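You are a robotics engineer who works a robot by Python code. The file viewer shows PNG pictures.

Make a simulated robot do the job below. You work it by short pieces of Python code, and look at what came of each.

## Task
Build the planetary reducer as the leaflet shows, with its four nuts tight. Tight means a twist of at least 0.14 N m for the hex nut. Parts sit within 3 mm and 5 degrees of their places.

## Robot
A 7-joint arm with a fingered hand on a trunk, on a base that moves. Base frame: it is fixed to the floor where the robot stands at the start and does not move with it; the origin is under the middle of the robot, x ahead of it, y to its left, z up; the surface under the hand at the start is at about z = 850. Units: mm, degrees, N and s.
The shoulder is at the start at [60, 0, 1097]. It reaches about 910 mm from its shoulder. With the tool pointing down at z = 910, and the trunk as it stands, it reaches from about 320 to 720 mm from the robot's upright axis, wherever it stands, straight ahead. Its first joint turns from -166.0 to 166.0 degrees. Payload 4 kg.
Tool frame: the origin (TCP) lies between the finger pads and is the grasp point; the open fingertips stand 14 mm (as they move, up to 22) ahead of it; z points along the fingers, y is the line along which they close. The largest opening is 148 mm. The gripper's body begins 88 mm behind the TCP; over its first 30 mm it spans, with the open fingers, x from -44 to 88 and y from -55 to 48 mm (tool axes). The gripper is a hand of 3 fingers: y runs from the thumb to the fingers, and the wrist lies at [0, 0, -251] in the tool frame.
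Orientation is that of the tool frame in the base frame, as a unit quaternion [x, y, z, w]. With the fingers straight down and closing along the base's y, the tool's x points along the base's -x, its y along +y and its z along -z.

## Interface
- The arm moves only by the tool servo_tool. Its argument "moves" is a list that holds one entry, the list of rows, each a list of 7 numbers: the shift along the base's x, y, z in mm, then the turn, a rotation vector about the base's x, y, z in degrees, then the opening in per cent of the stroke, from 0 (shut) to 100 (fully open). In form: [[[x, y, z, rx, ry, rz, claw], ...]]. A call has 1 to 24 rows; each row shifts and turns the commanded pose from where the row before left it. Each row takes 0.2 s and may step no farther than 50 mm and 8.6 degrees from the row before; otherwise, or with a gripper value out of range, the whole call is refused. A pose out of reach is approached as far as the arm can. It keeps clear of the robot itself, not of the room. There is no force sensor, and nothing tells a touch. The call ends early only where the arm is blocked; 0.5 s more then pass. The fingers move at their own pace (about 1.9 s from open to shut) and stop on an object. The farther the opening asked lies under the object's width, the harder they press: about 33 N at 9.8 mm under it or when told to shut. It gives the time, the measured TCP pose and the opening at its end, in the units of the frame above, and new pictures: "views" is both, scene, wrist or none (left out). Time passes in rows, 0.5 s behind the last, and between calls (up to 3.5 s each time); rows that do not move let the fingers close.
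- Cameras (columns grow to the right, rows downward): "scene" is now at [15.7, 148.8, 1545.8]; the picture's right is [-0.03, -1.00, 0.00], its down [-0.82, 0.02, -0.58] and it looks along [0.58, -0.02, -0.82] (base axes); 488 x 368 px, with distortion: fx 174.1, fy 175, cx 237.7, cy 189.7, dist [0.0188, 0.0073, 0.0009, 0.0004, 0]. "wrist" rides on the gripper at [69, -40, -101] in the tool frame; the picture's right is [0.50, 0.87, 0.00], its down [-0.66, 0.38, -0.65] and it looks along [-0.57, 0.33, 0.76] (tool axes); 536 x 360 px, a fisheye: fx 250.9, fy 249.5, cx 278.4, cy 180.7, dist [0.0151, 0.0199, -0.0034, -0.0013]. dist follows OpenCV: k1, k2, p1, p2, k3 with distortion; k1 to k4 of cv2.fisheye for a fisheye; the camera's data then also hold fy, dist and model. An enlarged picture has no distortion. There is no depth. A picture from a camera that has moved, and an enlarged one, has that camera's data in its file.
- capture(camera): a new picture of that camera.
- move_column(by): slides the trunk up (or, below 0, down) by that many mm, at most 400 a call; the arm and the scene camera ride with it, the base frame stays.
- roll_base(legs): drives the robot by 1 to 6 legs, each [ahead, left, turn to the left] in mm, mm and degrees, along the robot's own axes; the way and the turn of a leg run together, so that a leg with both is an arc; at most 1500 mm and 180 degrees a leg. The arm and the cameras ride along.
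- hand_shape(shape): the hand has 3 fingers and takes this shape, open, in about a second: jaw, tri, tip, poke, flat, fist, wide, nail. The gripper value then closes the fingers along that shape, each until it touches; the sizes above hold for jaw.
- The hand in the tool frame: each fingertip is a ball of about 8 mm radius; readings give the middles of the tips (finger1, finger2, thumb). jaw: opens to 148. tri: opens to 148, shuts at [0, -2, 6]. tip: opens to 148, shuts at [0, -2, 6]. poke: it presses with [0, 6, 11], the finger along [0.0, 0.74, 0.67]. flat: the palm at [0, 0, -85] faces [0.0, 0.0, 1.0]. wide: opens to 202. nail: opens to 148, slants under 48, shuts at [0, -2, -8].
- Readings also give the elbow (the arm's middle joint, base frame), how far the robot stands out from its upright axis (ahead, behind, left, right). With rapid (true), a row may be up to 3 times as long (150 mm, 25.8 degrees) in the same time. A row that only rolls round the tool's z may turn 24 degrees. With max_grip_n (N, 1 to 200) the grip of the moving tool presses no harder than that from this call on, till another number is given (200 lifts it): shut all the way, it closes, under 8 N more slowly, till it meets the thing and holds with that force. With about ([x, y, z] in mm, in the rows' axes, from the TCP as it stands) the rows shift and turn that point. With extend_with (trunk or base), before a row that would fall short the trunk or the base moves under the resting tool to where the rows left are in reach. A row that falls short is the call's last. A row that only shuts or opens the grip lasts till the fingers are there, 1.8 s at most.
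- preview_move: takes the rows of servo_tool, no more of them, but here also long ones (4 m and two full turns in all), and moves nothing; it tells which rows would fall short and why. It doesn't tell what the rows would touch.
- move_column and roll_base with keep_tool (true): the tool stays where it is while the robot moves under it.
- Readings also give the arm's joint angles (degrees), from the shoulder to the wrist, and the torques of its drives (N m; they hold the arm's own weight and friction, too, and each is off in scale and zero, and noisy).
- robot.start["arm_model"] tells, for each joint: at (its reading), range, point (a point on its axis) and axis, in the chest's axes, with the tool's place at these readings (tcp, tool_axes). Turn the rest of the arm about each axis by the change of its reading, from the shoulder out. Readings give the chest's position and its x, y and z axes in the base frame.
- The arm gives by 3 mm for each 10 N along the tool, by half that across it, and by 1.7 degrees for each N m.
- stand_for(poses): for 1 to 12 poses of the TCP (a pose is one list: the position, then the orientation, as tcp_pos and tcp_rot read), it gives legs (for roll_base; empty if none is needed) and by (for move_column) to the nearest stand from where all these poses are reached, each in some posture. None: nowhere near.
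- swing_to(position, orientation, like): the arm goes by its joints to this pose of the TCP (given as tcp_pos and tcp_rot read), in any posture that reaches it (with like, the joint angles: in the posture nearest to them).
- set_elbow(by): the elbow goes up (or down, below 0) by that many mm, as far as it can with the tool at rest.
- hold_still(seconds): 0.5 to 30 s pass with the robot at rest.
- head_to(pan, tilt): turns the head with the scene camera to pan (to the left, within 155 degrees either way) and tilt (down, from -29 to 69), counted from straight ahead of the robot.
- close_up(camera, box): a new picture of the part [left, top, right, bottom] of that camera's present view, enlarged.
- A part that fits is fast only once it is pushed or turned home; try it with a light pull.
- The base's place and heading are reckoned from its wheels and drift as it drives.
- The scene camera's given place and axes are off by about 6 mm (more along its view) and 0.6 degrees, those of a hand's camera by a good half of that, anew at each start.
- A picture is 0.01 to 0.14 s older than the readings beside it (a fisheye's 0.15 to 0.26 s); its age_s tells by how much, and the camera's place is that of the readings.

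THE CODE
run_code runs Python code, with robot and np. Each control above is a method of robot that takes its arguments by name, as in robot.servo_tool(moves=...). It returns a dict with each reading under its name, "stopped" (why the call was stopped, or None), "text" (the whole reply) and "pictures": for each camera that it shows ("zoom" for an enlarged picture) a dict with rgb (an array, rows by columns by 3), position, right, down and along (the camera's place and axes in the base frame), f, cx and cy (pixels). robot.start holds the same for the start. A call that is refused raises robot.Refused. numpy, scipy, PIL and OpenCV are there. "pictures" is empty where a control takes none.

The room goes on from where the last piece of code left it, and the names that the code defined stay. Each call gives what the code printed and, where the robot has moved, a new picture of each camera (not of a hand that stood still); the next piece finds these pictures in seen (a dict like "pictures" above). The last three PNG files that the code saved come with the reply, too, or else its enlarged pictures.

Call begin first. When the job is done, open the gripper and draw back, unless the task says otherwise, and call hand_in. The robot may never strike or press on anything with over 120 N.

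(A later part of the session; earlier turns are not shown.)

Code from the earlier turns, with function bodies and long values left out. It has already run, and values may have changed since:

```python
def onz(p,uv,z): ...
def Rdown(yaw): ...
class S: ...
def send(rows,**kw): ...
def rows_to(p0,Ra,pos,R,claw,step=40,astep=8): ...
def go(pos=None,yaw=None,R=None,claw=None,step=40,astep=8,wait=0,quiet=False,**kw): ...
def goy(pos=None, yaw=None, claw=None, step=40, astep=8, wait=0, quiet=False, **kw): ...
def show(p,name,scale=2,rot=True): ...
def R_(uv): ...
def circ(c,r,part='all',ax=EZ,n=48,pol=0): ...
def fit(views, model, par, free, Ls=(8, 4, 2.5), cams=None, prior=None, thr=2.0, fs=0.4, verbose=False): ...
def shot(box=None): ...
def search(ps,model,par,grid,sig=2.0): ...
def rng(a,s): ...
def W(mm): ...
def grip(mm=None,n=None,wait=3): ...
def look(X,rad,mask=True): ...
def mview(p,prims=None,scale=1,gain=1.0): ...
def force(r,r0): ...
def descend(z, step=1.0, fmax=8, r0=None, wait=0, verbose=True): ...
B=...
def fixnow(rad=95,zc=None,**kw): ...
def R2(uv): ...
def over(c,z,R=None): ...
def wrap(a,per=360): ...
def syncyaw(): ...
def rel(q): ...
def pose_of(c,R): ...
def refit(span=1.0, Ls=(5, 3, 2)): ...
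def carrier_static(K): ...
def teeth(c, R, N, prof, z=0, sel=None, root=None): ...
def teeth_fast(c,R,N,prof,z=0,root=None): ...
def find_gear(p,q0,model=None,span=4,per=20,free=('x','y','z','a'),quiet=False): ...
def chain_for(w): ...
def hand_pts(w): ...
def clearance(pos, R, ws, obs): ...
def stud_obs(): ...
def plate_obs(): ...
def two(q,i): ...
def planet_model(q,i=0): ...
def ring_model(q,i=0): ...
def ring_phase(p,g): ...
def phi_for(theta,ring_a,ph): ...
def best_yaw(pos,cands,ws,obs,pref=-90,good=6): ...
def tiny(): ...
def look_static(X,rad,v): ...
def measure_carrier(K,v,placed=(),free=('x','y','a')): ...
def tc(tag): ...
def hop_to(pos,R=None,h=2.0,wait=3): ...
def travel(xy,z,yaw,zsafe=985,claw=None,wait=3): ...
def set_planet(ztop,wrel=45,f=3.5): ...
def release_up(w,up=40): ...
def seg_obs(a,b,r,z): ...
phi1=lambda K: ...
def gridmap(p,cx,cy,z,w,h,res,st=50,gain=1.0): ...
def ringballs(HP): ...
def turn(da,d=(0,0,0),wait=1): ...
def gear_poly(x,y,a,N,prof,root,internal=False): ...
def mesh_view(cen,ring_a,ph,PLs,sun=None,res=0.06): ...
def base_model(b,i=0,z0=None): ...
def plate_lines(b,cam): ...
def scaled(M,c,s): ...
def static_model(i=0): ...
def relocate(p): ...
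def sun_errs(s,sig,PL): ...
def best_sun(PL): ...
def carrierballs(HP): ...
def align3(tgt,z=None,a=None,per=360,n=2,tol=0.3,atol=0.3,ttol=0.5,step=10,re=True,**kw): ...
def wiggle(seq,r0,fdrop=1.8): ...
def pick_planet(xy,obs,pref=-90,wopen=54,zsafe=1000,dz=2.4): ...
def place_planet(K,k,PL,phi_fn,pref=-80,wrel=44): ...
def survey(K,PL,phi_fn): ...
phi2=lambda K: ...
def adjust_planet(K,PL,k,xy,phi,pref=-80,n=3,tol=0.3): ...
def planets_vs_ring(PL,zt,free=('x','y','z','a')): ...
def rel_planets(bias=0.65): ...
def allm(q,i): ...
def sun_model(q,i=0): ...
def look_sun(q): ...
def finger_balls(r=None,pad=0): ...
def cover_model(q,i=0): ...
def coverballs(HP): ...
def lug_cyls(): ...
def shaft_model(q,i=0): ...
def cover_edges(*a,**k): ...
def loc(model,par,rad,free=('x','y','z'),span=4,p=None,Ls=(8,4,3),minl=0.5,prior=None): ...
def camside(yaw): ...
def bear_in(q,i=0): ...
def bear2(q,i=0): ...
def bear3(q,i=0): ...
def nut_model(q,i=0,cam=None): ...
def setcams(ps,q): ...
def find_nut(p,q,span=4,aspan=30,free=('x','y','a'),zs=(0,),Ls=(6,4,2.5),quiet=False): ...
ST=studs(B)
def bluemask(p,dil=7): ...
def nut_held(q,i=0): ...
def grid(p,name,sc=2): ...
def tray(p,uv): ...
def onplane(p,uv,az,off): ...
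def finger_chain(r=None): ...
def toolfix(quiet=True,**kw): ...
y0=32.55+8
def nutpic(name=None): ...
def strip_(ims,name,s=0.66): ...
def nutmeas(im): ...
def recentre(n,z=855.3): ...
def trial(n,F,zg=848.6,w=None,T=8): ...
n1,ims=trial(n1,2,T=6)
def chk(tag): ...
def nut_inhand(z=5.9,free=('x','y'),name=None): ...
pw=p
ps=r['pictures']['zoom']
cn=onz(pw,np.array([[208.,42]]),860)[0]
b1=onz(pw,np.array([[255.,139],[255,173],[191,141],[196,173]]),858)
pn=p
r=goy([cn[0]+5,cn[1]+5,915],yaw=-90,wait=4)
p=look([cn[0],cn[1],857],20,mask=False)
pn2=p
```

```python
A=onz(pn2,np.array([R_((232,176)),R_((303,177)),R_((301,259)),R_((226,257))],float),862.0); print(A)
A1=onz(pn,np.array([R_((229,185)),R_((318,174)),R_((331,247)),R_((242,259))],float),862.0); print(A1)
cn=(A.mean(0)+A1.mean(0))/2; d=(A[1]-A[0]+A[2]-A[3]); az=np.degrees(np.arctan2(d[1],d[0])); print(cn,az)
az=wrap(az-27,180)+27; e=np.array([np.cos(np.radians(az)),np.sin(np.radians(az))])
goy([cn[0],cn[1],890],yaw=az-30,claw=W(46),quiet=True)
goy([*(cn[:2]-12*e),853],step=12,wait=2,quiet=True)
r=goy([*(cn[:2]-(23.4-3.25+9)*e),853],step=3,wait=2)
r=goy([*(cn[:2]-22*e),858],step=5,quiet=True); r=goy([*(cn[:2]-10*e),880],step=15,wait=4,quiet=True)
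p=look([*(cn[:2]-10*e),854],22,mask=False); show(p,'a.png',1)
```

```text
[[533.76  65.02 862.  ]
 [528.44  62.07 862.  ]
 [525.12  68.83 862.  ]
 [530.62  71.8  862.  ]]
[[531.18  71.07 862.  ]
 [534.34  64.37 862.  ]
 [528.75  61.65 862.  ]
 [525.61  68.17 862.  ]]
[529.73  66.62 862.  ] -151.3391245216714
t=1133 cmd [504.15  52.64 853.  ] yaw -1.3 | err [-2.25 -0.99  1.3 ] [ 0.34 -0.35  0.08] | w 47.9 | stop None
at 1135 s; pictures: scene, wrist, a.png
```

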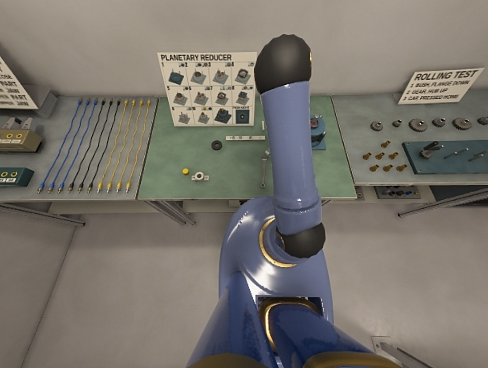

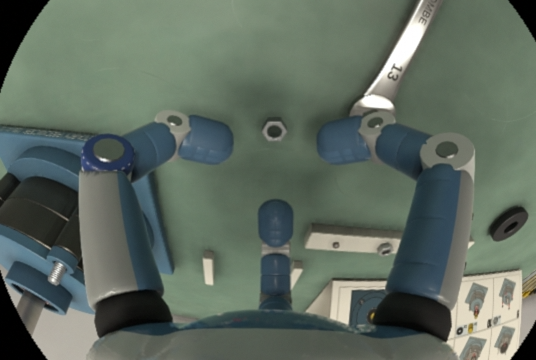

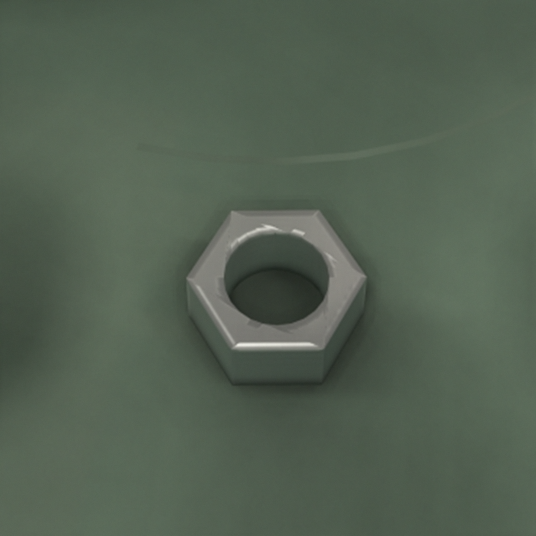

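```python
n1=find_nut(p,dict(x=cn[0]-10*e[0],y=cn[1]-10*e[1],z=855.3,a=0),span=5,aspan=15)
n1,ims=trial(n1,2,T=0); P0=S.pos.copy(); y=S.yaw
def chk(tag):
    ims.append(nutpic()); print(tag,S.last['clock'],S.last['gripper_width'],nutmeas(ims[-1]),S.last['joint angles'][-1]); return nutmeas(ims[-1])<335 and S.last['gripper_width']>9
ok=True
for tag,dp,dy in (('lat',[-20,-50,0],0),('lat back',[10,25,0],0),('yaw+',[0,0,0],30),('yaw-',[0,0,0],-30),('both',[-20,-50,0],30),('both back',[20,50,0],-30)):
    goy(S.pos+dp,yaw=S.yaw+dy,step=14,astep=6,wait=3,quiet=True)
    if not chk(tag): break
strip_(ims,'a.png')
```

```text
nut {'x': 517.85, 'y': 59.23, 'a': -1.17} inl 0.48 mad 1.08
  grip w 22.6 [[17.0, 9.0, -7.6], [-16.6, 10.1, -8.2], [0.5, -19.6, -8.0]] stop None
  nut {'x': 517.99, 'y': 59.84, 'a': -0.95} inl 0.62 mad 0.58
  preload [ 0.8 -0.4  2.2]
  grip w 12.0 [[12.3, 5.9, -7.9], [-11.7, 6.5, -8.6], [0.0, -13.8, -8.9]] stop None
2 [(12.0, 311), (12.0, 313)]
lat 1143.8 12.0 314 -119.1
lat back 1144.9 11.2 314 -114.3
yaw+ 1146.8 11.2 315 -137.2
yaw- 1148.5 11.2 316 -113.6
both 1150.2 11.2 316 -144.0
both back 1151.9 11.2 317 -114.9
at 1152 s; pictures: scene, wrist, a.png
```

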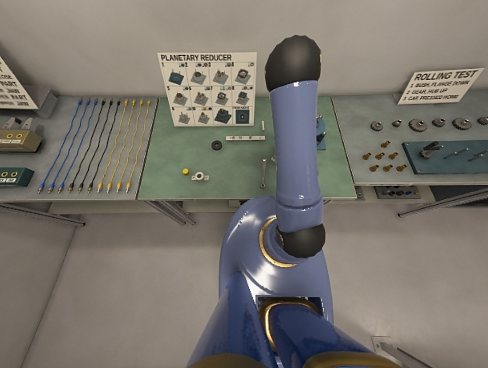

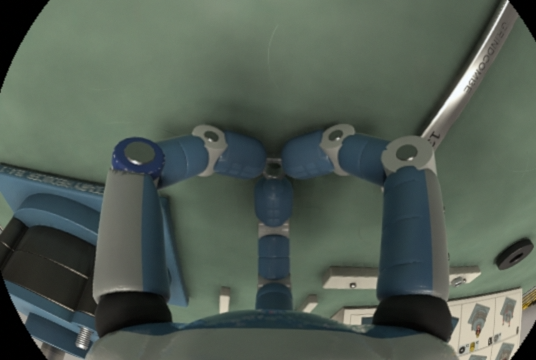

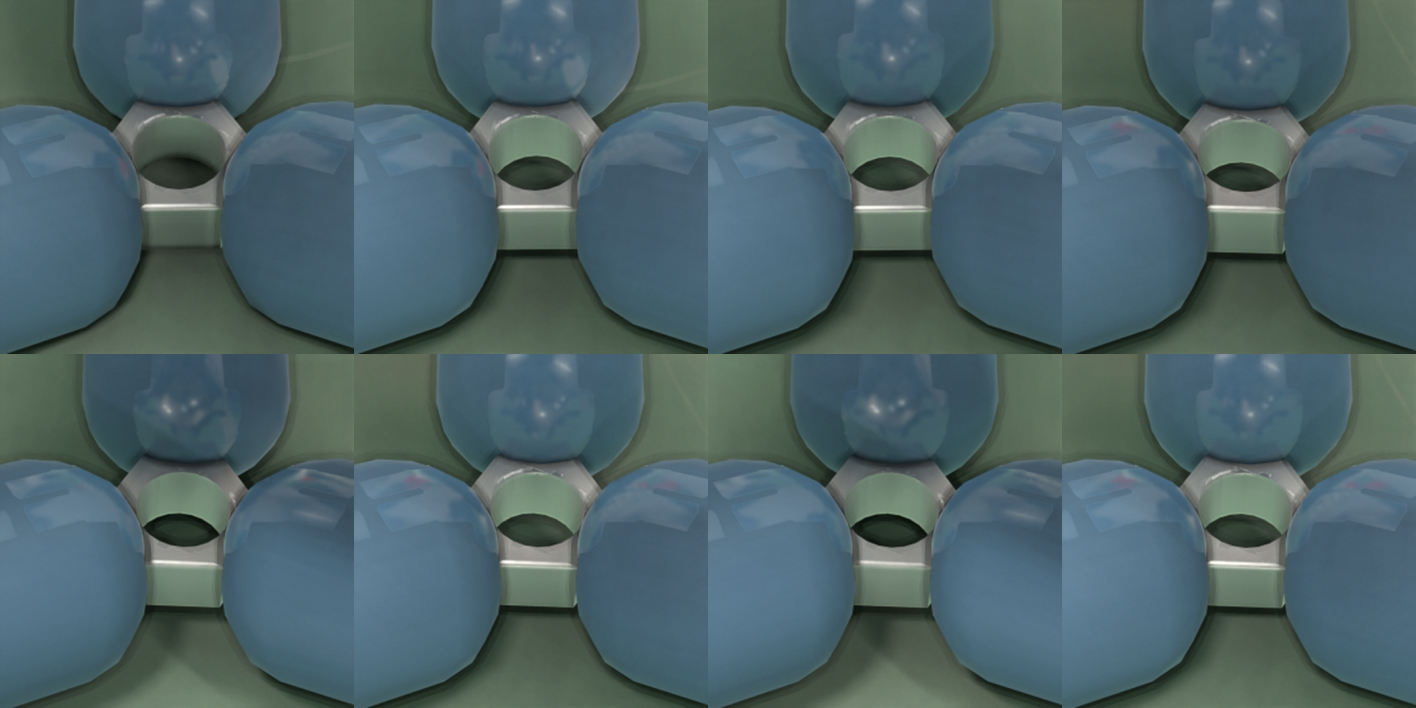

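```python
go([S.pos[0],S.pos[1],849.8],step=2,wait=2,quiet=True); grip(23); n1=dict(n1,x=S.pos[0]+0.3,y=S.pos[1],a=S.yaw); print(n1)
go(S.pos+[0,0,40],step=15,quiet=True)
goy([620,100,900],yaw=-72.5,claw=W(40),quiet=True); r=goy([667,68,885],step=20,wait=4); print(r['joint angles'])
pb1=look([672,70,857],24,mask=False); show(pb1,'a.png',1)
r=goy([660,80,905],yaw=-20,step=20,wait=4)
pb2=look([672,70,857],24,mask=False); show(pb2,'b.png',1)
```

```text
grip w 22.6 [[16.3, 8.6, -8.4], [-17.2, 8.8, -8.0], [0.1, -19.5, -8.2]] stop None
{'x': np.float64(507.9875012394229), 'y': np.float64(34.74697210580388), 'z': 855.3, 'a': np.float64(-0.9450691847271102), 'inl': 0.6206896551724138}
t=1159 cmd [667.  68. 885.] yaw -72.5 | err [-1.8   1.15  0.3 ] [ 0.07 -0.48  0.16] | w 39.0 | stop None
[-18.5, 65.1, -47.1, 74.5, 49.6, 60.7, -35.2]
t=1162 cmd [660.  80. 905.] yaw -20.0 | err [-1.1  -0.25  2.1 ] [ 0.45 -0.08  0.3 ] | w 39.0 | stop None
at 1162 s; pictures: scene, wrist, a.png, b.png
```

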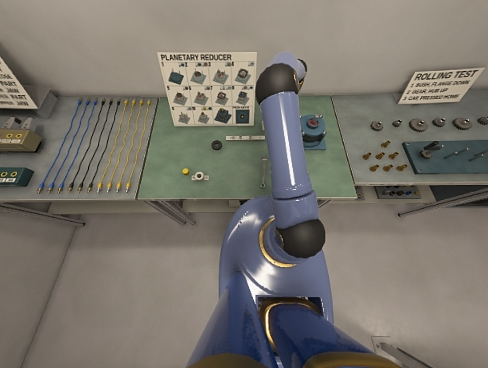

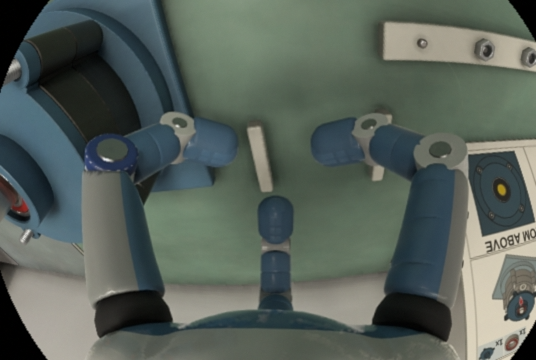

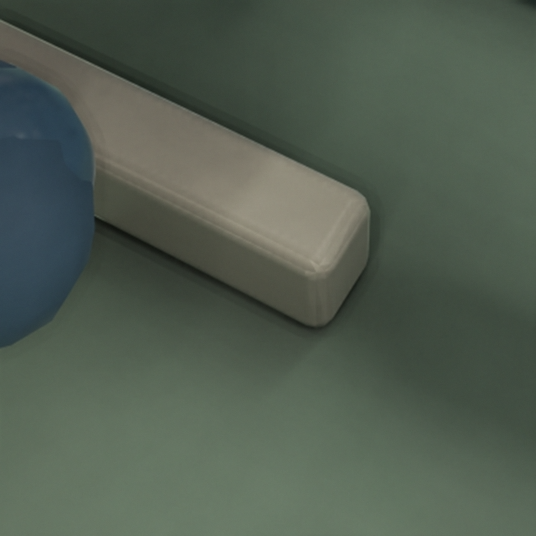

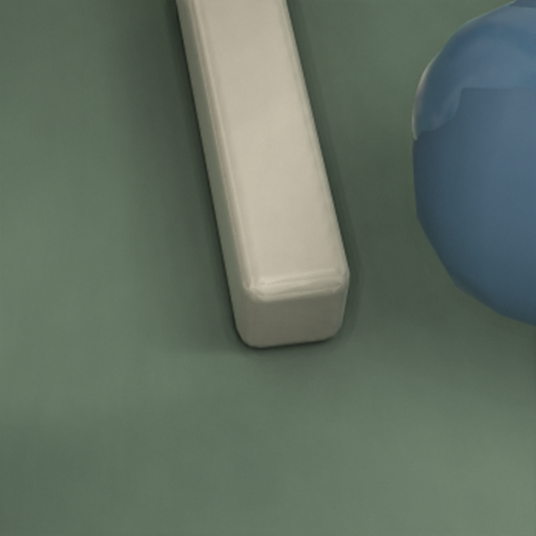

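```python
def pts(p,L,z): return onz(p,np.array([R_(u) for u in L],float),z)
zb=849.3
bot1=pts(pb1,[(95,217),(300,324),(333,318),(366,258)],zb+0.5); print(bot1)
bot2=pts(pb2,[(176,0),(236,328),(256,347),(328,339)],zb-0.7); print(bot2)
for zt in (857,859,861):
    print(zt,pts(pb1,[(0,21),(355,190),(95,166),(310,268),(329,272),(370,207)],zt-0.3)[:,:2].round(1).tolist())
    print(zt,pts(pb2,[(288,0),(349,270),(255,296),(340,288)],zt-1.5)[:,:2].round(1).tolist())
```

```text
[[688.82  78.22 849.8 ]
 [666.7   71.26 849.8 ]
 [665.07  68.57 849.8 ]
 [667.59  61.87 849.8 ]]
[[704.55  82.72 848.6 ]
 [667.09  71.22 848.6 ]
 [665.47  69.11 848.6 ]
 [667.46  62.51 848.6 ]]
857 [[710.0, 73.2], [670.8, 60.5], [689.5, 76.9], [667.5, 69.2], [666.0, 68.3], [668.5, 60.8]]
857 [[701.4, 70.6], [671.2, 61.5], [667.0, 69.8], [669.2, 62.2]]
859 [[708.5, 73.9], [669.9, 61.4], [688.3, 77.5], [666.7, 70.0], [665.2, 69.1], [667.6, 61.7]]
859 [[699.9, 70.6], [670.0, 61.6], [665.9, 69.8], [668.1, 62.3]]
861 [[707.0, 74.6], [669.0, 62.3], [687.1, 78.2], [665.8, 70.8], [664.4, 69.8], [666.8, 62.6]]
861 [[698.3, 70.6], [668.9, 61.7], [664.9, 69.8], [667.0, 62.3]]
at 1162 s; pictures: none, as the robot has not moved
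```

```python
ab=np.radians(17.4); en=np.array([np.cos(ab),np.sin(ab)]); em=np.array([-en[1],en[0]])
PED=661.3*en-136.5*em; YP=-72.6; print(PED)
def to_pedestal(via,zc=863.5):
    go([S.pos[0],S.pos[1],zc],step=5,quiet=True)
    for w in via: goy([*w,zc],yaw=YP,step=18,astep=6,quiet=True)
    r=goy(over(dict(x=PED[0],y=PED[1]),863.0,Rdown(YP)),yaw=YP,step=12,wait=2,quiet=True)
    im=nutpic(); print('  arrived w',r['gripper_width'],nutmeas(im)); assert r['gripper_width']>8
    r0=S.last; r=go([S.pos[0],S.pos[1],859.0],step=2,wait=2,quiet=True); print('  F',np.round(force(r,r0),1))
    grip(24); p=look([*PED,863],16,mask=False); n=find_nut(p,dict(x=PED[0],y=PED[1],z=865.4,a=YP),span=2.5,aspan=7.5)
    print('  off n,m',(np.array([n['x'],n['y']])-PED)@en,(np.array([n['x'],n['y']])-PED)@em); return n,p,im
goy([600,80,900],yaw=-61,claw=W(30),quiet=True); goy([n1['x'],n1['y'],880],quiet=True)
n1=recentre(n1); r0=S.last; go([S.pos[0],S.pos[1],848.6],step=2,wait=2,quiet=True); print('  preload',np.round(force(S.last,r0),1))
grip(None,2,wait=1); im0=nutpic(); print(nutmeas(im0))
n1,p,im=to_pedestal([635*en-122*em])
show(mview(p,nut_model(n1)),'a.png',1); strip_([im0,im],'b.png')
```

```text
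[671.86  67.5 ]
  grip w 23.1 [[17.0, 10.0, -8.6], [-16.8, 10.2, -7.9], [-0.6, -19.9, -8.1]] stop None
  nut {'x': 507.35, 'y': 34.25, 'a': -1.22} inl 0.64 mad 0.43
  preload [ 0.4 -0.3  1.6]
  grip w 9.2 [[10.5, 5.9, -8.1], [-10.9, 7.5, -7.2], [0.0, -13.0, -8.2]] stop None
305
  arrived w 11.2 309
  F [0.2 0.1 2.1]
  grip w 24.0 [[17.1, 10.1, -7.6], [-17.9, 10.0, -8.0], [0.0, -20.0, -7.8]] stop None
  nut {'x': 672.65, 'y': 65.05, 'a': -73.18} inl 0.41 mad 0.87
  off n,m 0.020376912705225986 -2.5785762176115967
at 1177 s; pictures: scene, wrist, a.png, b.png
```

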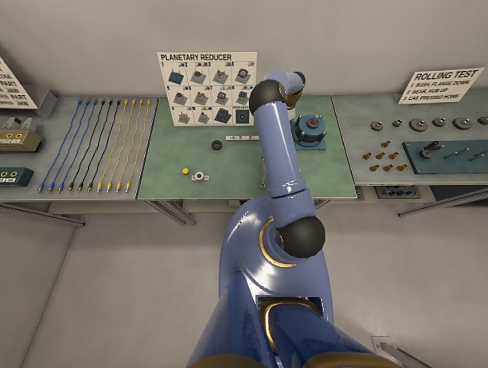

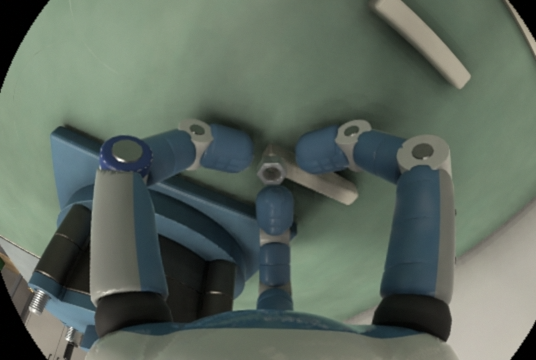

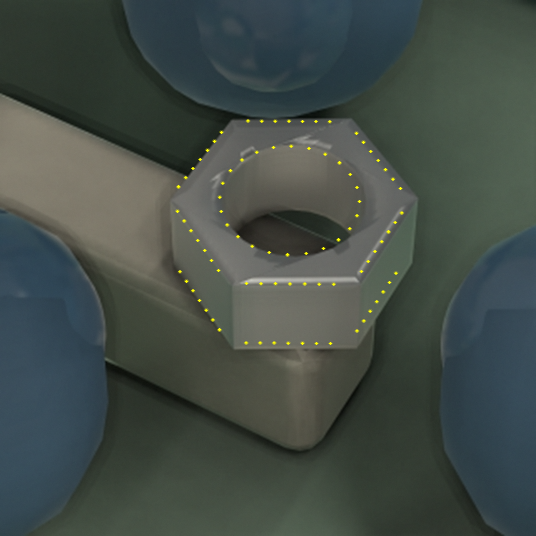

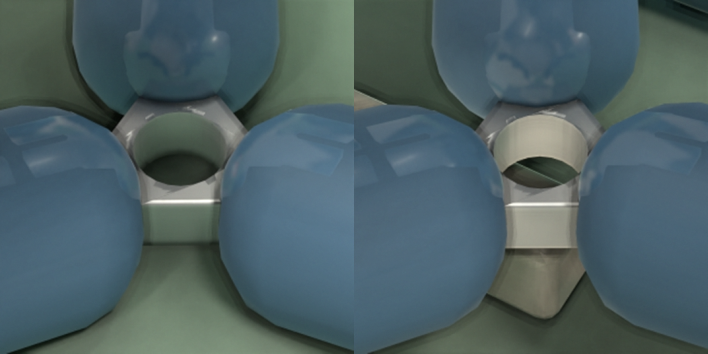

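```python
for z in (865.4,866.5,867.5,868.5):
    q=find_nut(p,dict(n1,z=z),span=2.5,aspan=0,free=('x','y','a'))
q=find_nut(p,dict(n1,z=867),span=2.5,aspan=0,free=('x','y','z','a'),Ls=(10,6,3))
n1=find_nut(p,dict(n1,z=867.0),span=2.5,aspan=0,free=('x','y','a')); show(mview(p,nut_model(n1)),'a.png',1)
r0=S.last
go(over(n1,858),quiet=True,wait=2); descend(855.5,1.25,3,r0=r0,wait=1)
im0=nutpic()
r=grip(None,6,wait=3); print(np.round(force(r,r0),1)); im1=nutpic()
r=go(S.pos+[0,0,5],step=3,wait=3); print(r['fingertips']); im2=nutpic(); print(nutmeas(im1),nutmeas(im2))
strip_([im0,im1,im2],'b.png')
```

```text
nut {'x': 672.66, 'y': 65.05, 'a': -73.07} inl 0.40 mad 0.91
  nut {'x': 671.85, 'y': 65.3, 'a': -71.83} inl 0.48 mad 0.73
  nut {'x': 671.27, 'y': 66.08, 'a': -72.57} inl 0.54 mad 0.44
  nut {'x': 670.65, 'y': 66.61, 'a': -72.1} inl 0.74 mad 0.51
  nut {'x': 670.54, 'y': 66.72, 'z': 868.69, 'a': -72.1} inl 0.66 mad 0.32
  nut {'x': 671.55, 'y': 65.64, 'a': -71.81} inl 0.40 mad 1.13
   z 856.8 err [-2.66  0.46  0.75] F [-0.1  0.2  0.3] w 24.0
   z 855.5 err [-1.46  1.16  2.3 ] F [0.1 0.1 1.9] w 24.1
  grip w 10.0 [[12.3, 6.9, -8.0], [-11.0, 6.7, -9.1], [0.5, -10.5, -8.7]] stop None
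[ 1.   2.6 -0.1]
t=1182 cmd [671.36  65.9  860.5 ] yaw -72.6 | err [-0.36  2.46 -0.6 ] [-0.15 -0.6   0.42] | w 9.6 | stop None
[[12.9, 6.4, -8.0], [-11.0, 6.7, -9.1], [0.5, -10.5, -8.7]]
314 318
at 1182 s; pictures: scene, wrist, a.png, b.png
```

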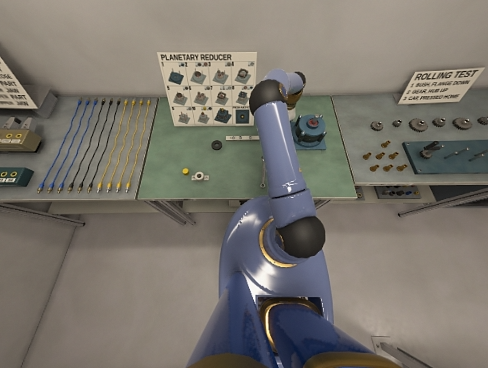

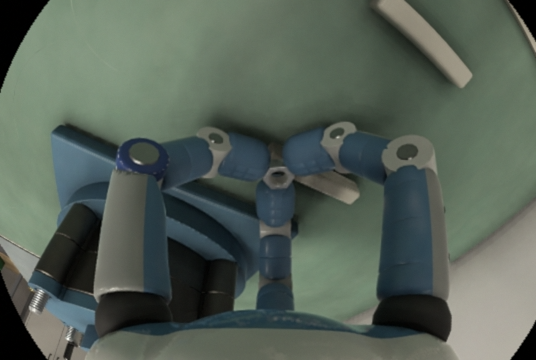

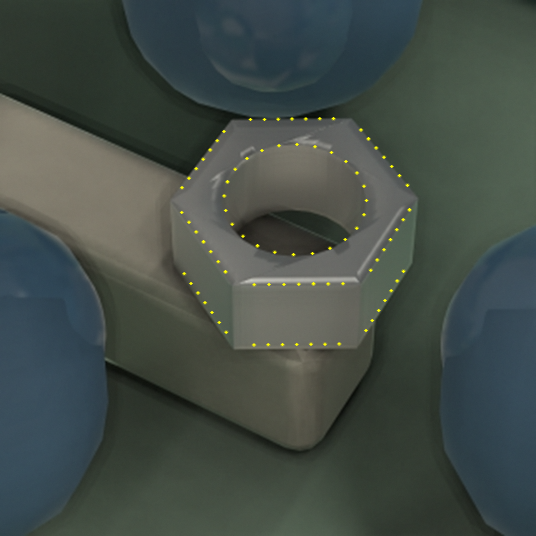

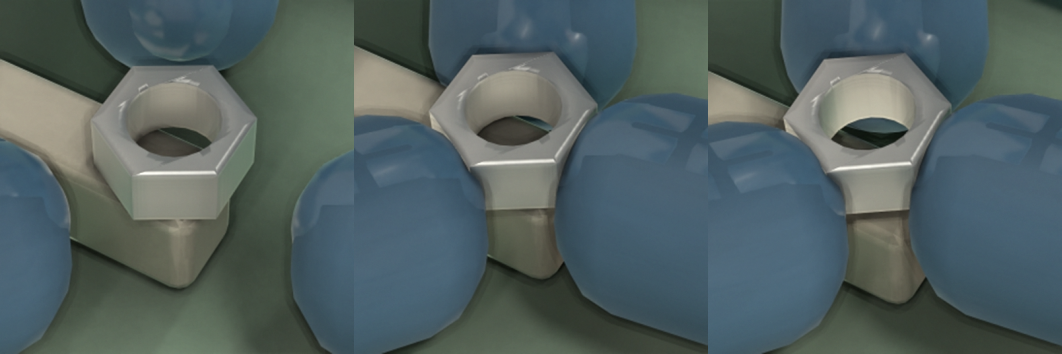

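```python
go(S.pos-[0,0,4.6],step=2.5,wait=2,quiet=True); grip(24); go(S.pos+[0,0,6],wait=3,quiet=True)
def ped_grip(n,F=5,zc=858.0):
    p=look([*PED,866],14,mask=False); n=find_nut(p,dict(n,z=868.5),span=2.5,aspan=7.5,free=('x','y','a'),Ls=(8,5,3)); assert n['inl']>0.35
    print('  off n,m %.2f %.2f'%((np.array([n['x'],n['y']])-PED)@en,(np.array([n['x'],n['y']])-PED)@em))
    y=S.yaw+wrap(n['a']-S.yaw,60); r0=S.last; goy(over(n,zc,Rdown(y)),yaw=y,step=2.5,wait=3,quiet=True); ims=[nutpic()]; print('  F',np.round(force(S.last,r0),1))
    r=grip(None,F,wait=3); print('  F',np.round(force(r,r0),1)); ims.append(nutpic())
    r=go(S.pos+[0,0,5],step=3,wait=3,quiet=True); print('  ',r['gripper_width'],r['fingertips']); ims.append(nutpic()); return n,ims
n1,ims=ped_grip(dict(n1,x=670.6,y=66.7)); strip_(ims,'b.png')
```

```text
grip w 23.4 [[16.9, 9.5, -8.2], [-17.2, 10.2, -8.3], [-0.2, -20.1, -8.2]] stop None
  nut {'x': 670.97, 'y': 66.36, 'a': -70.98} inl 0.74 mad 0.32
  off n,m -1.19 -0.82
  F [-0.2 -0.1 -0. ]
  grip w 11.4 [[12.1, 6.0, -8.1], [-12.5, 5.3, -7.6], [0.1, -13.6, -8.7]] stop None
  F [ 1.  -0.4 -1. ]
   10.4 [[10.5, 5.3, -8.8], [-10.9, 6.3, -8.5], [-0.1, -13.7, -7.9]]
at 1189 s; pictures: scene, wrist, b.png
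```

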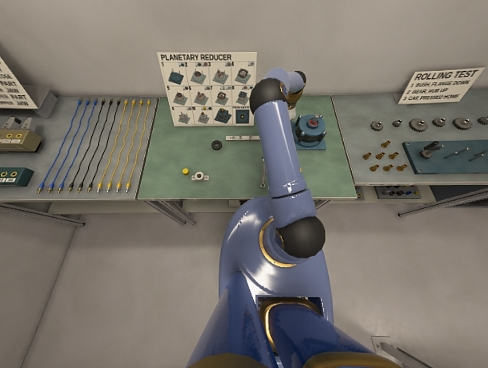

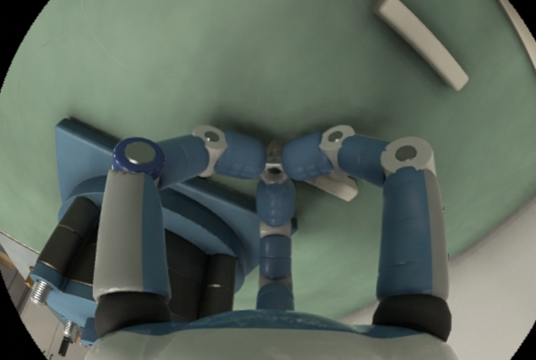

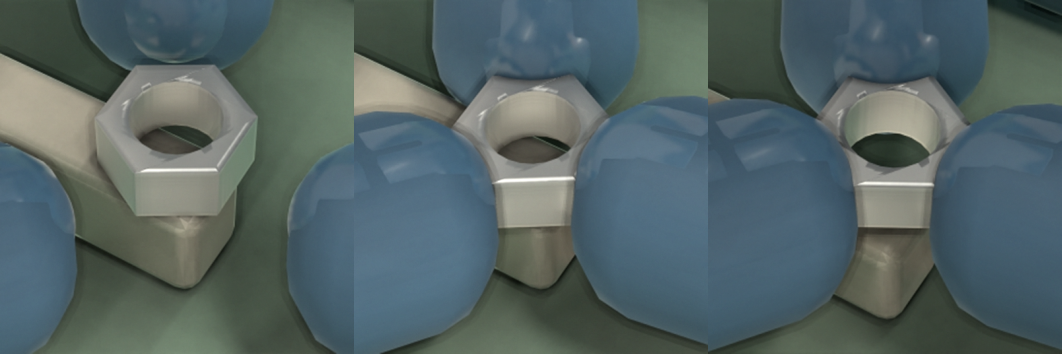

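```python
def nut_inhand(z=9.3,free=('x','y','z','a','tx','ty'),name=None,prior=True):
    p=bluemask(look(S.pos+[0,0,6],11,mask=False),3)
    q=dict(x=S.pos[0],y=S.pos[1],z=S.pos[2]+z,a=S.yaw,tx=0,ty=0); setcams([p],q)
    q2=search(p,nut_held,q,dict(x=rng(1.2,.3),y=rng(1.2,.3),a=rng(4,2)),2.5)
    pri=dict(x=(S.pos[0],0.5),y=(S.pos[1],0.5),tx=(0,2),ty=(0,2)) if prior else None
    q2,_,info=fit([p],nut_held,q2,list(free),Ls=(7,4,3),prior=pri); d=S.R.T@(np.array([q2['x'],q2['y'],q2['z']])-S.pos)
    print('  nut in hand',np.round(d,2),'a %.1f'%(q2['a']-S.yaw),'tilt %.1f %.1f'%(q2['tx'],q2['ty']),'inl %.2f mad %.2f'%(info['inl'][0],info['mad'][0]),'w',S.last['gripper_width'])
    if name: show(mview(p,nut_held(q2),gain=1.4),name,1)
    S.nq=q2; return d
nut_inhand(name='a.png'); ims=[nutpic()]
go(S.pos+[0,0,4],quiet=True)
for tag,dp,dy in (('lat',[-40,10,0],0),('both',[-50,10,0],45),('both',[-20,-10,0],-45),('both',[20,10,0],45)):
    goy(S.pos+dp,yaw=S.yaw+dy,step=16,astep=7,wait=5,quiet=True); ims.append(nutpic()); nut_inhand()
strip_(ims[:1]+ims[2:],'b.png')
```

```text
nut in hand [  0.58  -0.92 -11.26] a 0.4 tilt 0.9 -2.7 inl 0.53 mad 0.25 w 10.4
  nut in hand [  0.64  -0.65 -11.25] a 1.3 tilt -1.4 0.2 inl 0.39 mad 0.29 w 11.1
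  nut in hand [  0.71  -0.98 -11.05] a 0.5 tilt 1.0 -0.0 inl 0.45 mad 0.22 w 10.2
  nut in hand [  0.65  -1.03 -11.37] a 1.3 tilt -0.6 -0.4 inl 0.43 mad 0.26 w 11.1
  nut in hand [  0.53  -1.25 -11.44] a -0.8 tilt 0.2 -0.1 inl 0.43 mad 0.21 w 11.0
at 1199 s; pictures: scene, wrist, a.png, b.png
```

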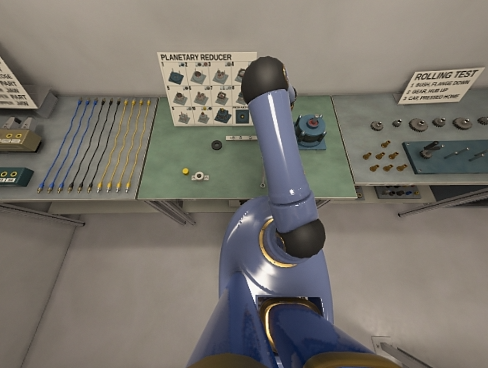

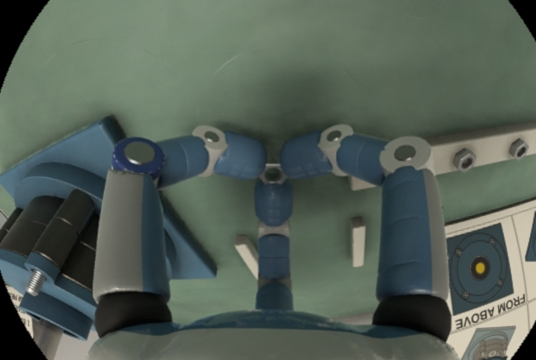

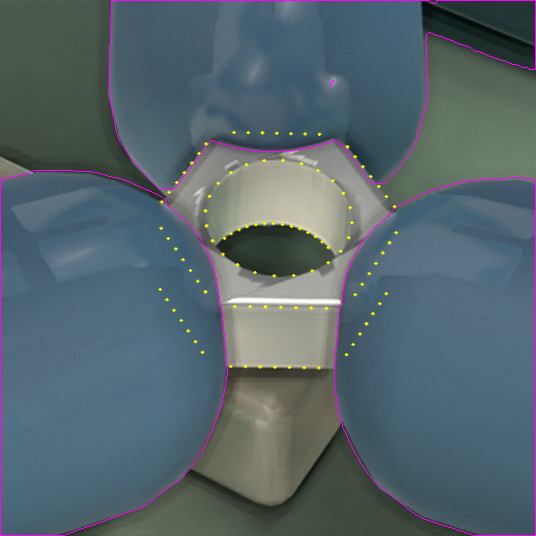

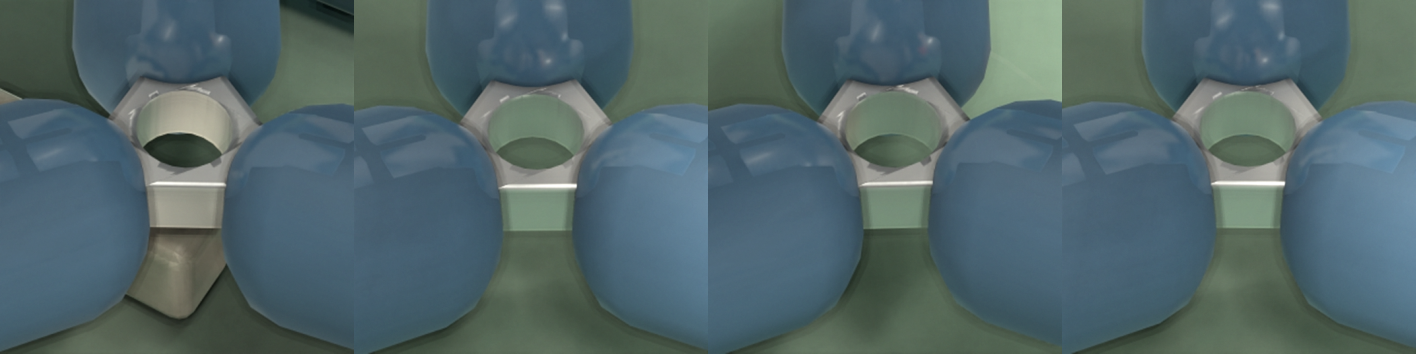

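```python
def hand_nut(name=None):
    d=nut_inhand(name=name); u=np.array([0.866,-0.5]); al=d[:2]@u
    return np.array([*(d[:2]-al*u),d[2]+al*(103+d[2])/76])
go([S.pos[0],S.pos[1],975],step=14,quiet=True); print(S.last['gripper_width'])
r=goy([*(ST[1]+[-25,40]),975],yaw=y0,quiet=True,step=14,astep=6); print(r['gripper_width']); r=goy([*(ST[1]+[1.2,-0.8]),962],step=10,wait=4)
assert r['gripper_width']>8
NUTHP=hand_nut(name='a.png'); print(NUTHP); t,Rt,v=toolfix(False); print(t-[*ST[1],0])
p=look_static([*ST[1],952],22,v); show(mview(p,base_model(B),gain=1.3),'b.png',1)
```

```text
11.2
11.6
t=1206 cmd [608.04 -33.86 962.  ] yaw 40.6 | err [-1.44 -0.29  0.7 ] [0.5  0.31 0.16] | w 11.9 | stop None
  nut in hand [ -0.19  -0.79 -10.66] a -0.2 tilt -1.7 -0.2 inl 0.35 mad 0.45 w 11.9
[ -0.39  -0.67 -10.38]
  camfix: tool-cmd [-1.13  1.27  0.16] [0.72 0.33 0.09] inl 0.58 mad 0.24
[  0.86   0.09 972.53]
at 1206 s; pictures: scene, wrist, a.png, b.png
```

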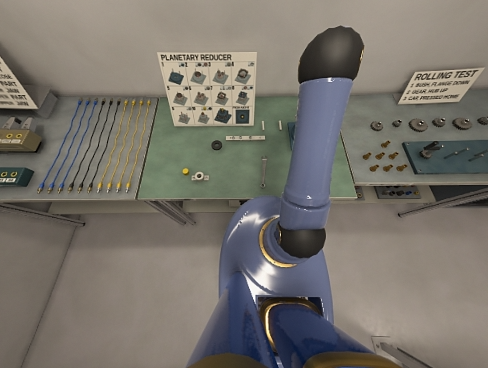

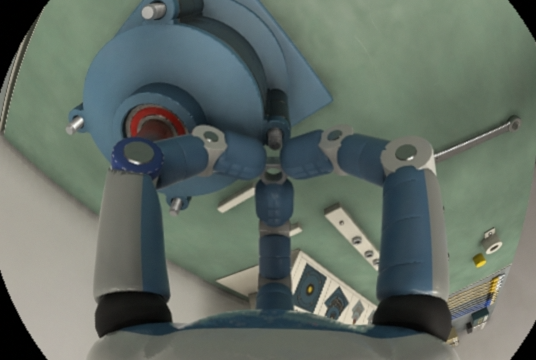

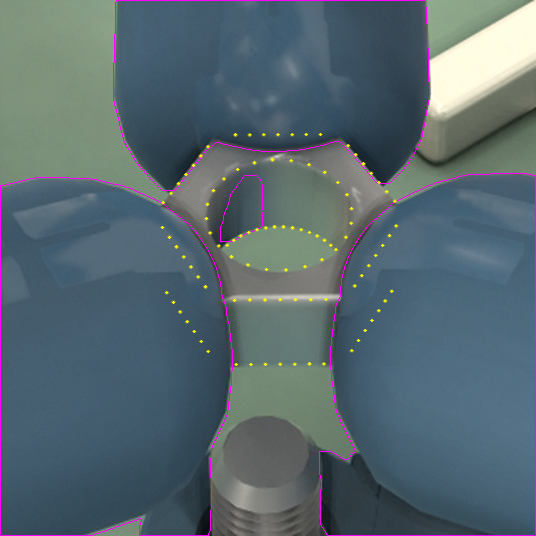

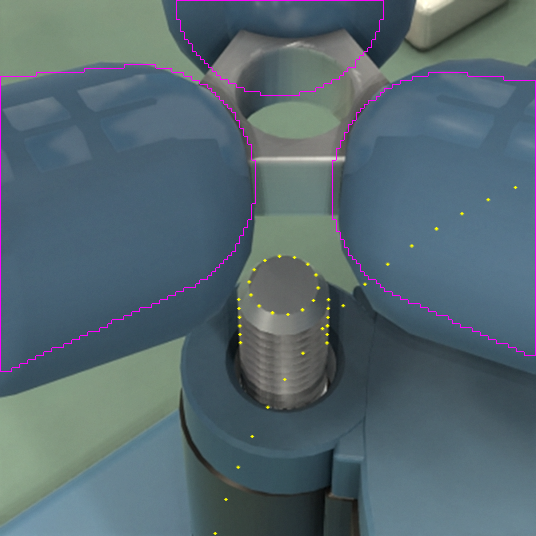

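```python
def align_nut(k,zb,n=3,tol=0.3):
    for i in range(n+1):
        t,Rt,v=toolfix(); e=np.array([*(ST[k]-t[:2]),zb+6.5-t[2]]); print('  nut off',np.round(-e,2),'inl %.2f'%v['q_'][0])
        if (np.linalg.norm(e[:2])<tol and abs(e[2])<1.5) or i==n: return t
        assert np.linalg.norm(e[:2])<4
        if abs(e[2])>3: go(S.pos+e,step=6,wait=3,quiet=True)
        else: hop_to(S.pos+e*[1,1,abs(e[2])>1])
t=align_nut(1,950.0); ims=[nutpic()]; r0=S.last; z0=S.pos[2]; zb=t[2]-6.5
for i in range(8):
    r=go(S.pos-[0,0,1],wait=1,quiet=True); F=force(r,r0); print('bottom(cmd) %.1f'%(zb+S.pos[2]-z0),np.round(F,1),r['gripper_width'])
    if i%2: ims.append(nutpic())
    if F[2]>2.0: break
go(wait=2,quiet=True); ims.append(nutpic()); strip_(ims,'a.png'); t,Rt,v=toolfix(); print(t-[*ST[1],0])
```

```text
nut off [ 0.86  0.07 16.03] inl 0.57
  nut off [ 0.24 -0.12 -0.11] inl 0.46
bottom(cmd) 948.9 [-0.6 -0.2  0.7] 11.9
bottom(cmd) 947.9 [-0.  -0.1  0.3] 11.9
bottom(cmd) 946.9 [-0.3 -0.   0.8] 11.9
bottom(cmd) 945.9 [-0.6 -0.1  1. ] 11.9
bottom(cmd) 944.9 [ 0.  -0.1  0.3] 11.4
bottom(cmd) 943.9 [-0.  -0.2  0.6] 11.1
bottom(cmd) 942.9 [-0.5 -0.2  0.8] 10.1
bottom(cmd) 941.9 [-0.1  0.   0.8] 10.1
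[  0.35   0.28 948.62]
at 1212 s; pictures: scene, wrist, a.png
```

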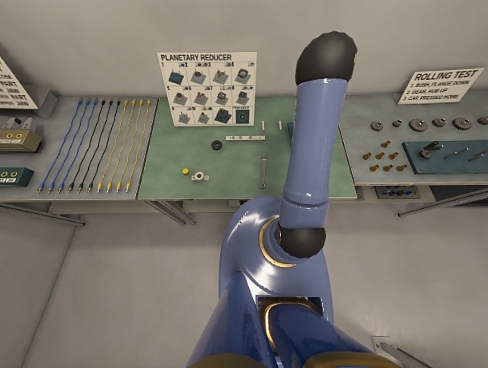

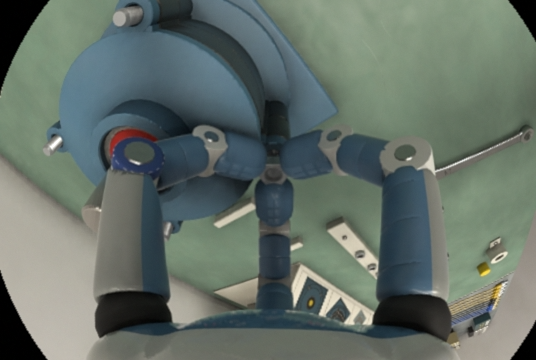

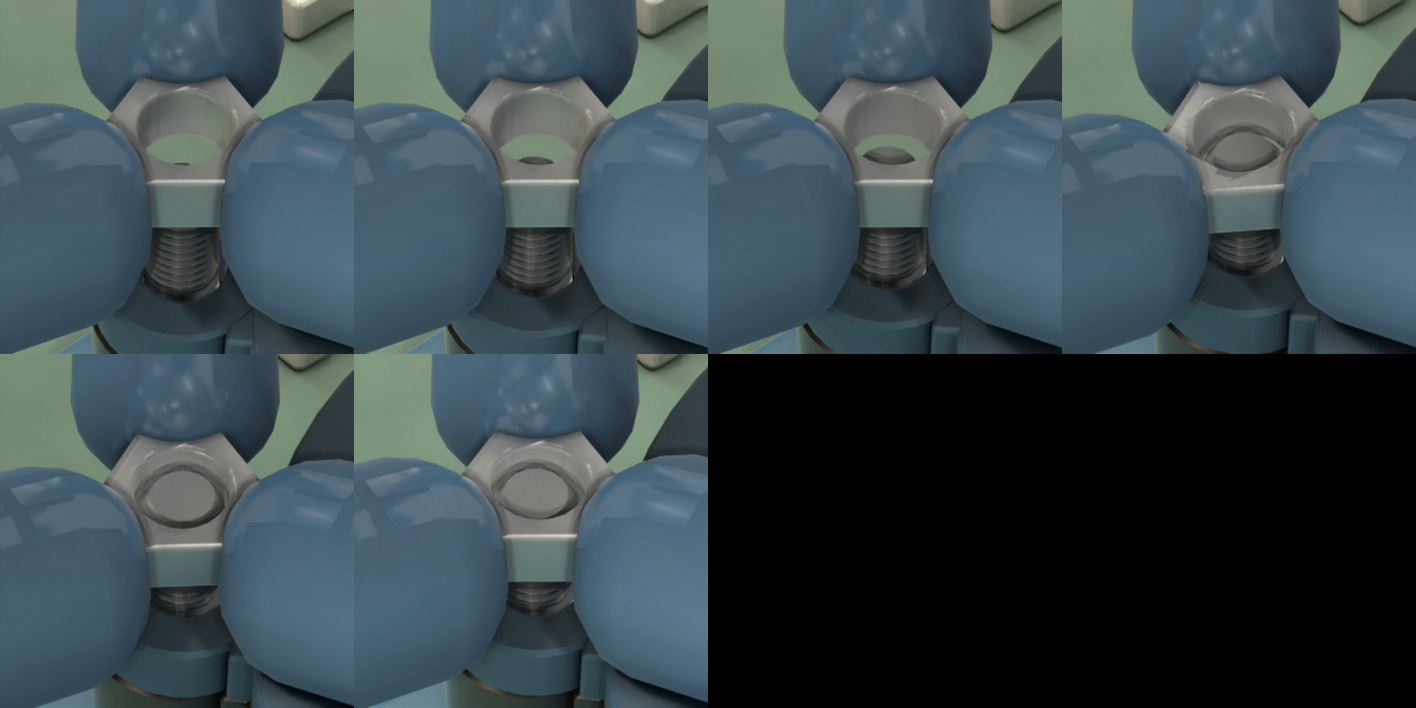

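```python
ims=[]
for i in range(2):
    r=go(S.pos-[0,0,0.9],wait=2,quiet=True); F=force(r,r0); print('bottom(cmd) %.1f'%(zb+S.pos[2]-z0),np.round(F,1),r['gripper_width']); ims.append(nutpic())
    if F[2]>2.0: break
grip(22); ims.append(nutpic()); S.heldballs=None
t,Rt,v=toolfix(); print(v['tool'][0]-[*ST[1],0])
def nut_on(k,v,z=None,name=None,aspan=30,a=None):
    p=look_static([*ST[k],941],13,v); p['mask']=None
    q=dict(x=ST[k][0],y=ST[k][1],z=z or 946,a=S.yaw if a is None else a)
    q=find_nut(p,q,span=0.25,aspan=aspan,zs=rng(4,0.5),free=('z','a'),Ls=(7,4,3))
    if name: show(mview(p,nut_model(q)+base_model(B),gain=1.4),name,1)
    return q
q=nut_on(1,v,name='b.png'); strip_(ims,'a.png')
```

```text
bottom(cmd) 941.0 [-0.3 -0.1 -1.8] 10.9
bottom(cmd) 940.1 [-0.5 -0.2  0.4] 10.9
  grip w 21.8 [[16.6, 8.8, -8.0], [-16.3, 8.6, -7.8], [0.2, -19.8, -7.9]] stop None
[ -1.47   0.81 937.58]
  nut {'z': 947.58, 'a': 41.94} inl 0.39 mad 1.09
at 1216 s; pictures: scene, wrist, b.png, a.png
```

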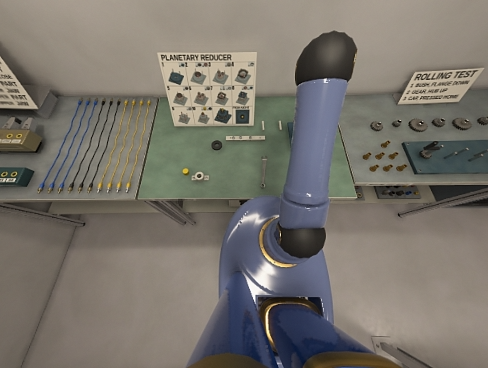

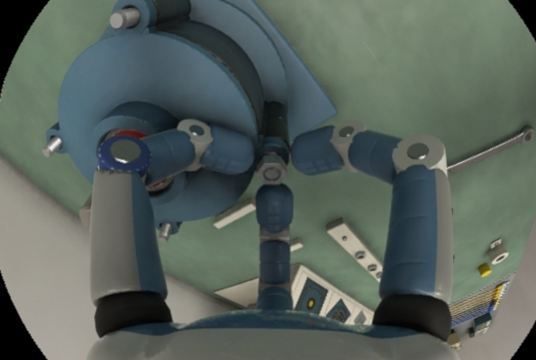

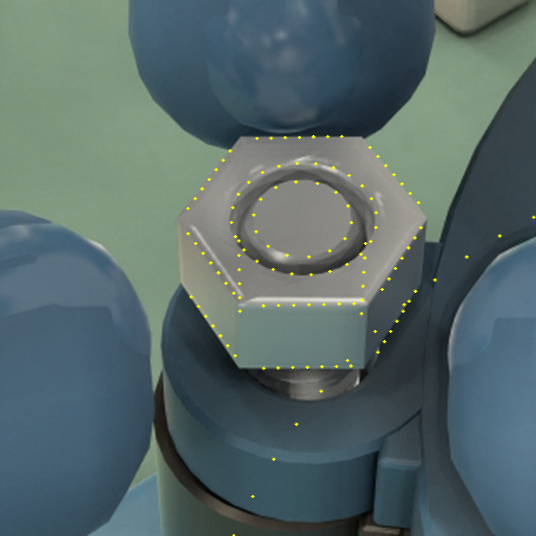

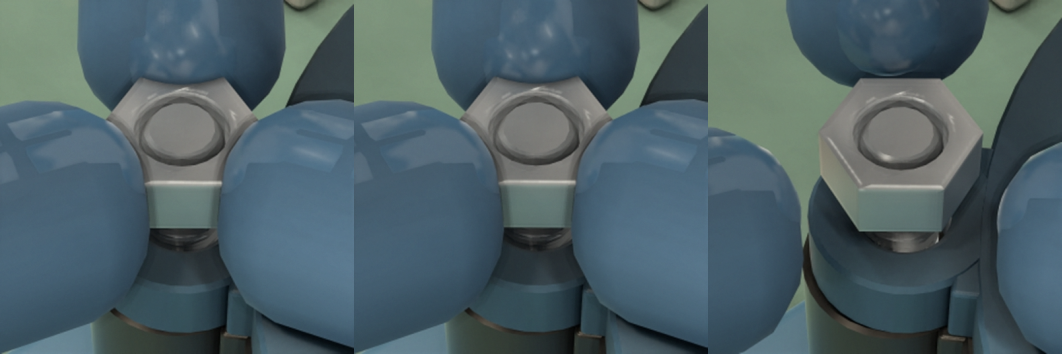

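```python
GCN=np.array([-0.3,-0.3,-8.])
def centre_at(k,yaw,z,n=2,tol=0.3):
    for i in range(n+1):
        v=fixnow(quiet=True,zc=905); t,Rt=v['tool']; g=t+Rt@GCN; e=np.array([*(ST[k]-g[:2]),z-t[2]])
        if np.linalg.norm(e[:2])<tol and abs(e[2])<0.4 or i==n: break
        assert np.linalg.norm(e)<4.5
        hop_to(S.pos+e)
    print('  yaw %.1f'%yaw,'cmd',np.round(S.pos,2),'left',np.round(e,2),'inl %.2f'%v['q_'][0]); S.v=v; return S.pos+e
def stroke_rows(PA,yA,PB,yB,cA,n=7):
    d=(np.asarray(PB)-PA)/n; return [[*d,0,0,(yB-yA)/n,cA]]*n
def stroke(PA,yA,PB,yB,F=5,wo=22,back=True,hold=1):
    assert np.linalg.norm(S.pos-PA)<0.01 and abs(S.yaw-yA)<0.01
    rc=send([[0]*7]*2,max_grip_n=F); n=int(np.ceil(abs(yB-yA)/8.58))
    r=send(stroke_rows(PA,yA,PB,yB,0,n)+[[0]*7]*hold); S.yaw=yB; assert not r['stopped']
    ro=send([[0]*6+[W(wo)]]*2); assert not ro['stopped']
    if back:
        rb=send(stroke_rows(PB,yB,PA,yA,W(wo),n)+[[0]*6+[W(wo)]]); S.yaw=yA; assert not rb['stopped']
    return rc,r,ro
yA,yB=32.55,-27.45; ZT_=937.0
P0=centre_at(1,S.yaw,ZT_); y00=S.yaw
goy(S.pos+[0,0,1.5],yaw=yB,quiet=True); goy(S.pos-[0,0,1.5],wait=3,quiet=True); PB=centre_at(1,yB,ZT_)
goy(PB+[0,0,1.5],yaw=yA,quiet=True); goy(S.pos-[0,0,1.5],wait=3,quiet=True); PA=centre_at(1,yA,ZT_)
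goy(P0,yaw=y00,wait=2,quiet=True)
def log(res):
    rc,r,ro=res; print('  w %.1f %.1f'%(rc['gripper_width'],r['gripper_width']),'t7 %.2f %.2f %.2f'%tuple(x['joint torques'][6] for x in res),'F',np.round(force(r,ro),1))
log(stroke(P0,y00,PB,yB,back=False)); goy(PA,yaw=yA,wait=3,quiet=True); q=nut_on(1,fixnow(quiet=True,zc=905),z=947,name='a.png')
for i in range(2): log(stroke(PA,yA,PB,yB))
go(wait=2,quiet=True); q=nut_on(1,fixnow(quiet=True,zc=905),z=947,name='b.png')
```

```text
yaw 40.6 cmd [608.36 -34.31 935.51] left [-0.07  0.27 -0.38] inl 0.53
  yaw -27.4 cmd [607.54 -33.63 936.6 ] left [-0.48 -0.85  0.56] inl 0.49
  yaw 32.5 cmd [608.05 -34.13 935.74] left [-0.61 -0.19  0.37] inl 0.58
  w 10.6 9.9 t7 -0.03 0.07 0.02 F [ 2.9 -0.  -2.3]
  nut {'z': 947.24, 'a': 35.25} inl 0.37 mad 1.18
  w 9.7 9.8 t7 0.01 0.06 0.03 F [ 3.3  0.2 -1.8]
  w 10.2 10.2 t7 0.04 0.04 0.01 F [ 1.3  1.9 -1.2]
  nut {'z': 946.07, 'a': 37.03} inl 0.48 mad 0.99
at 1251 s; pictures: scene, wrist, a.png, b.png
```

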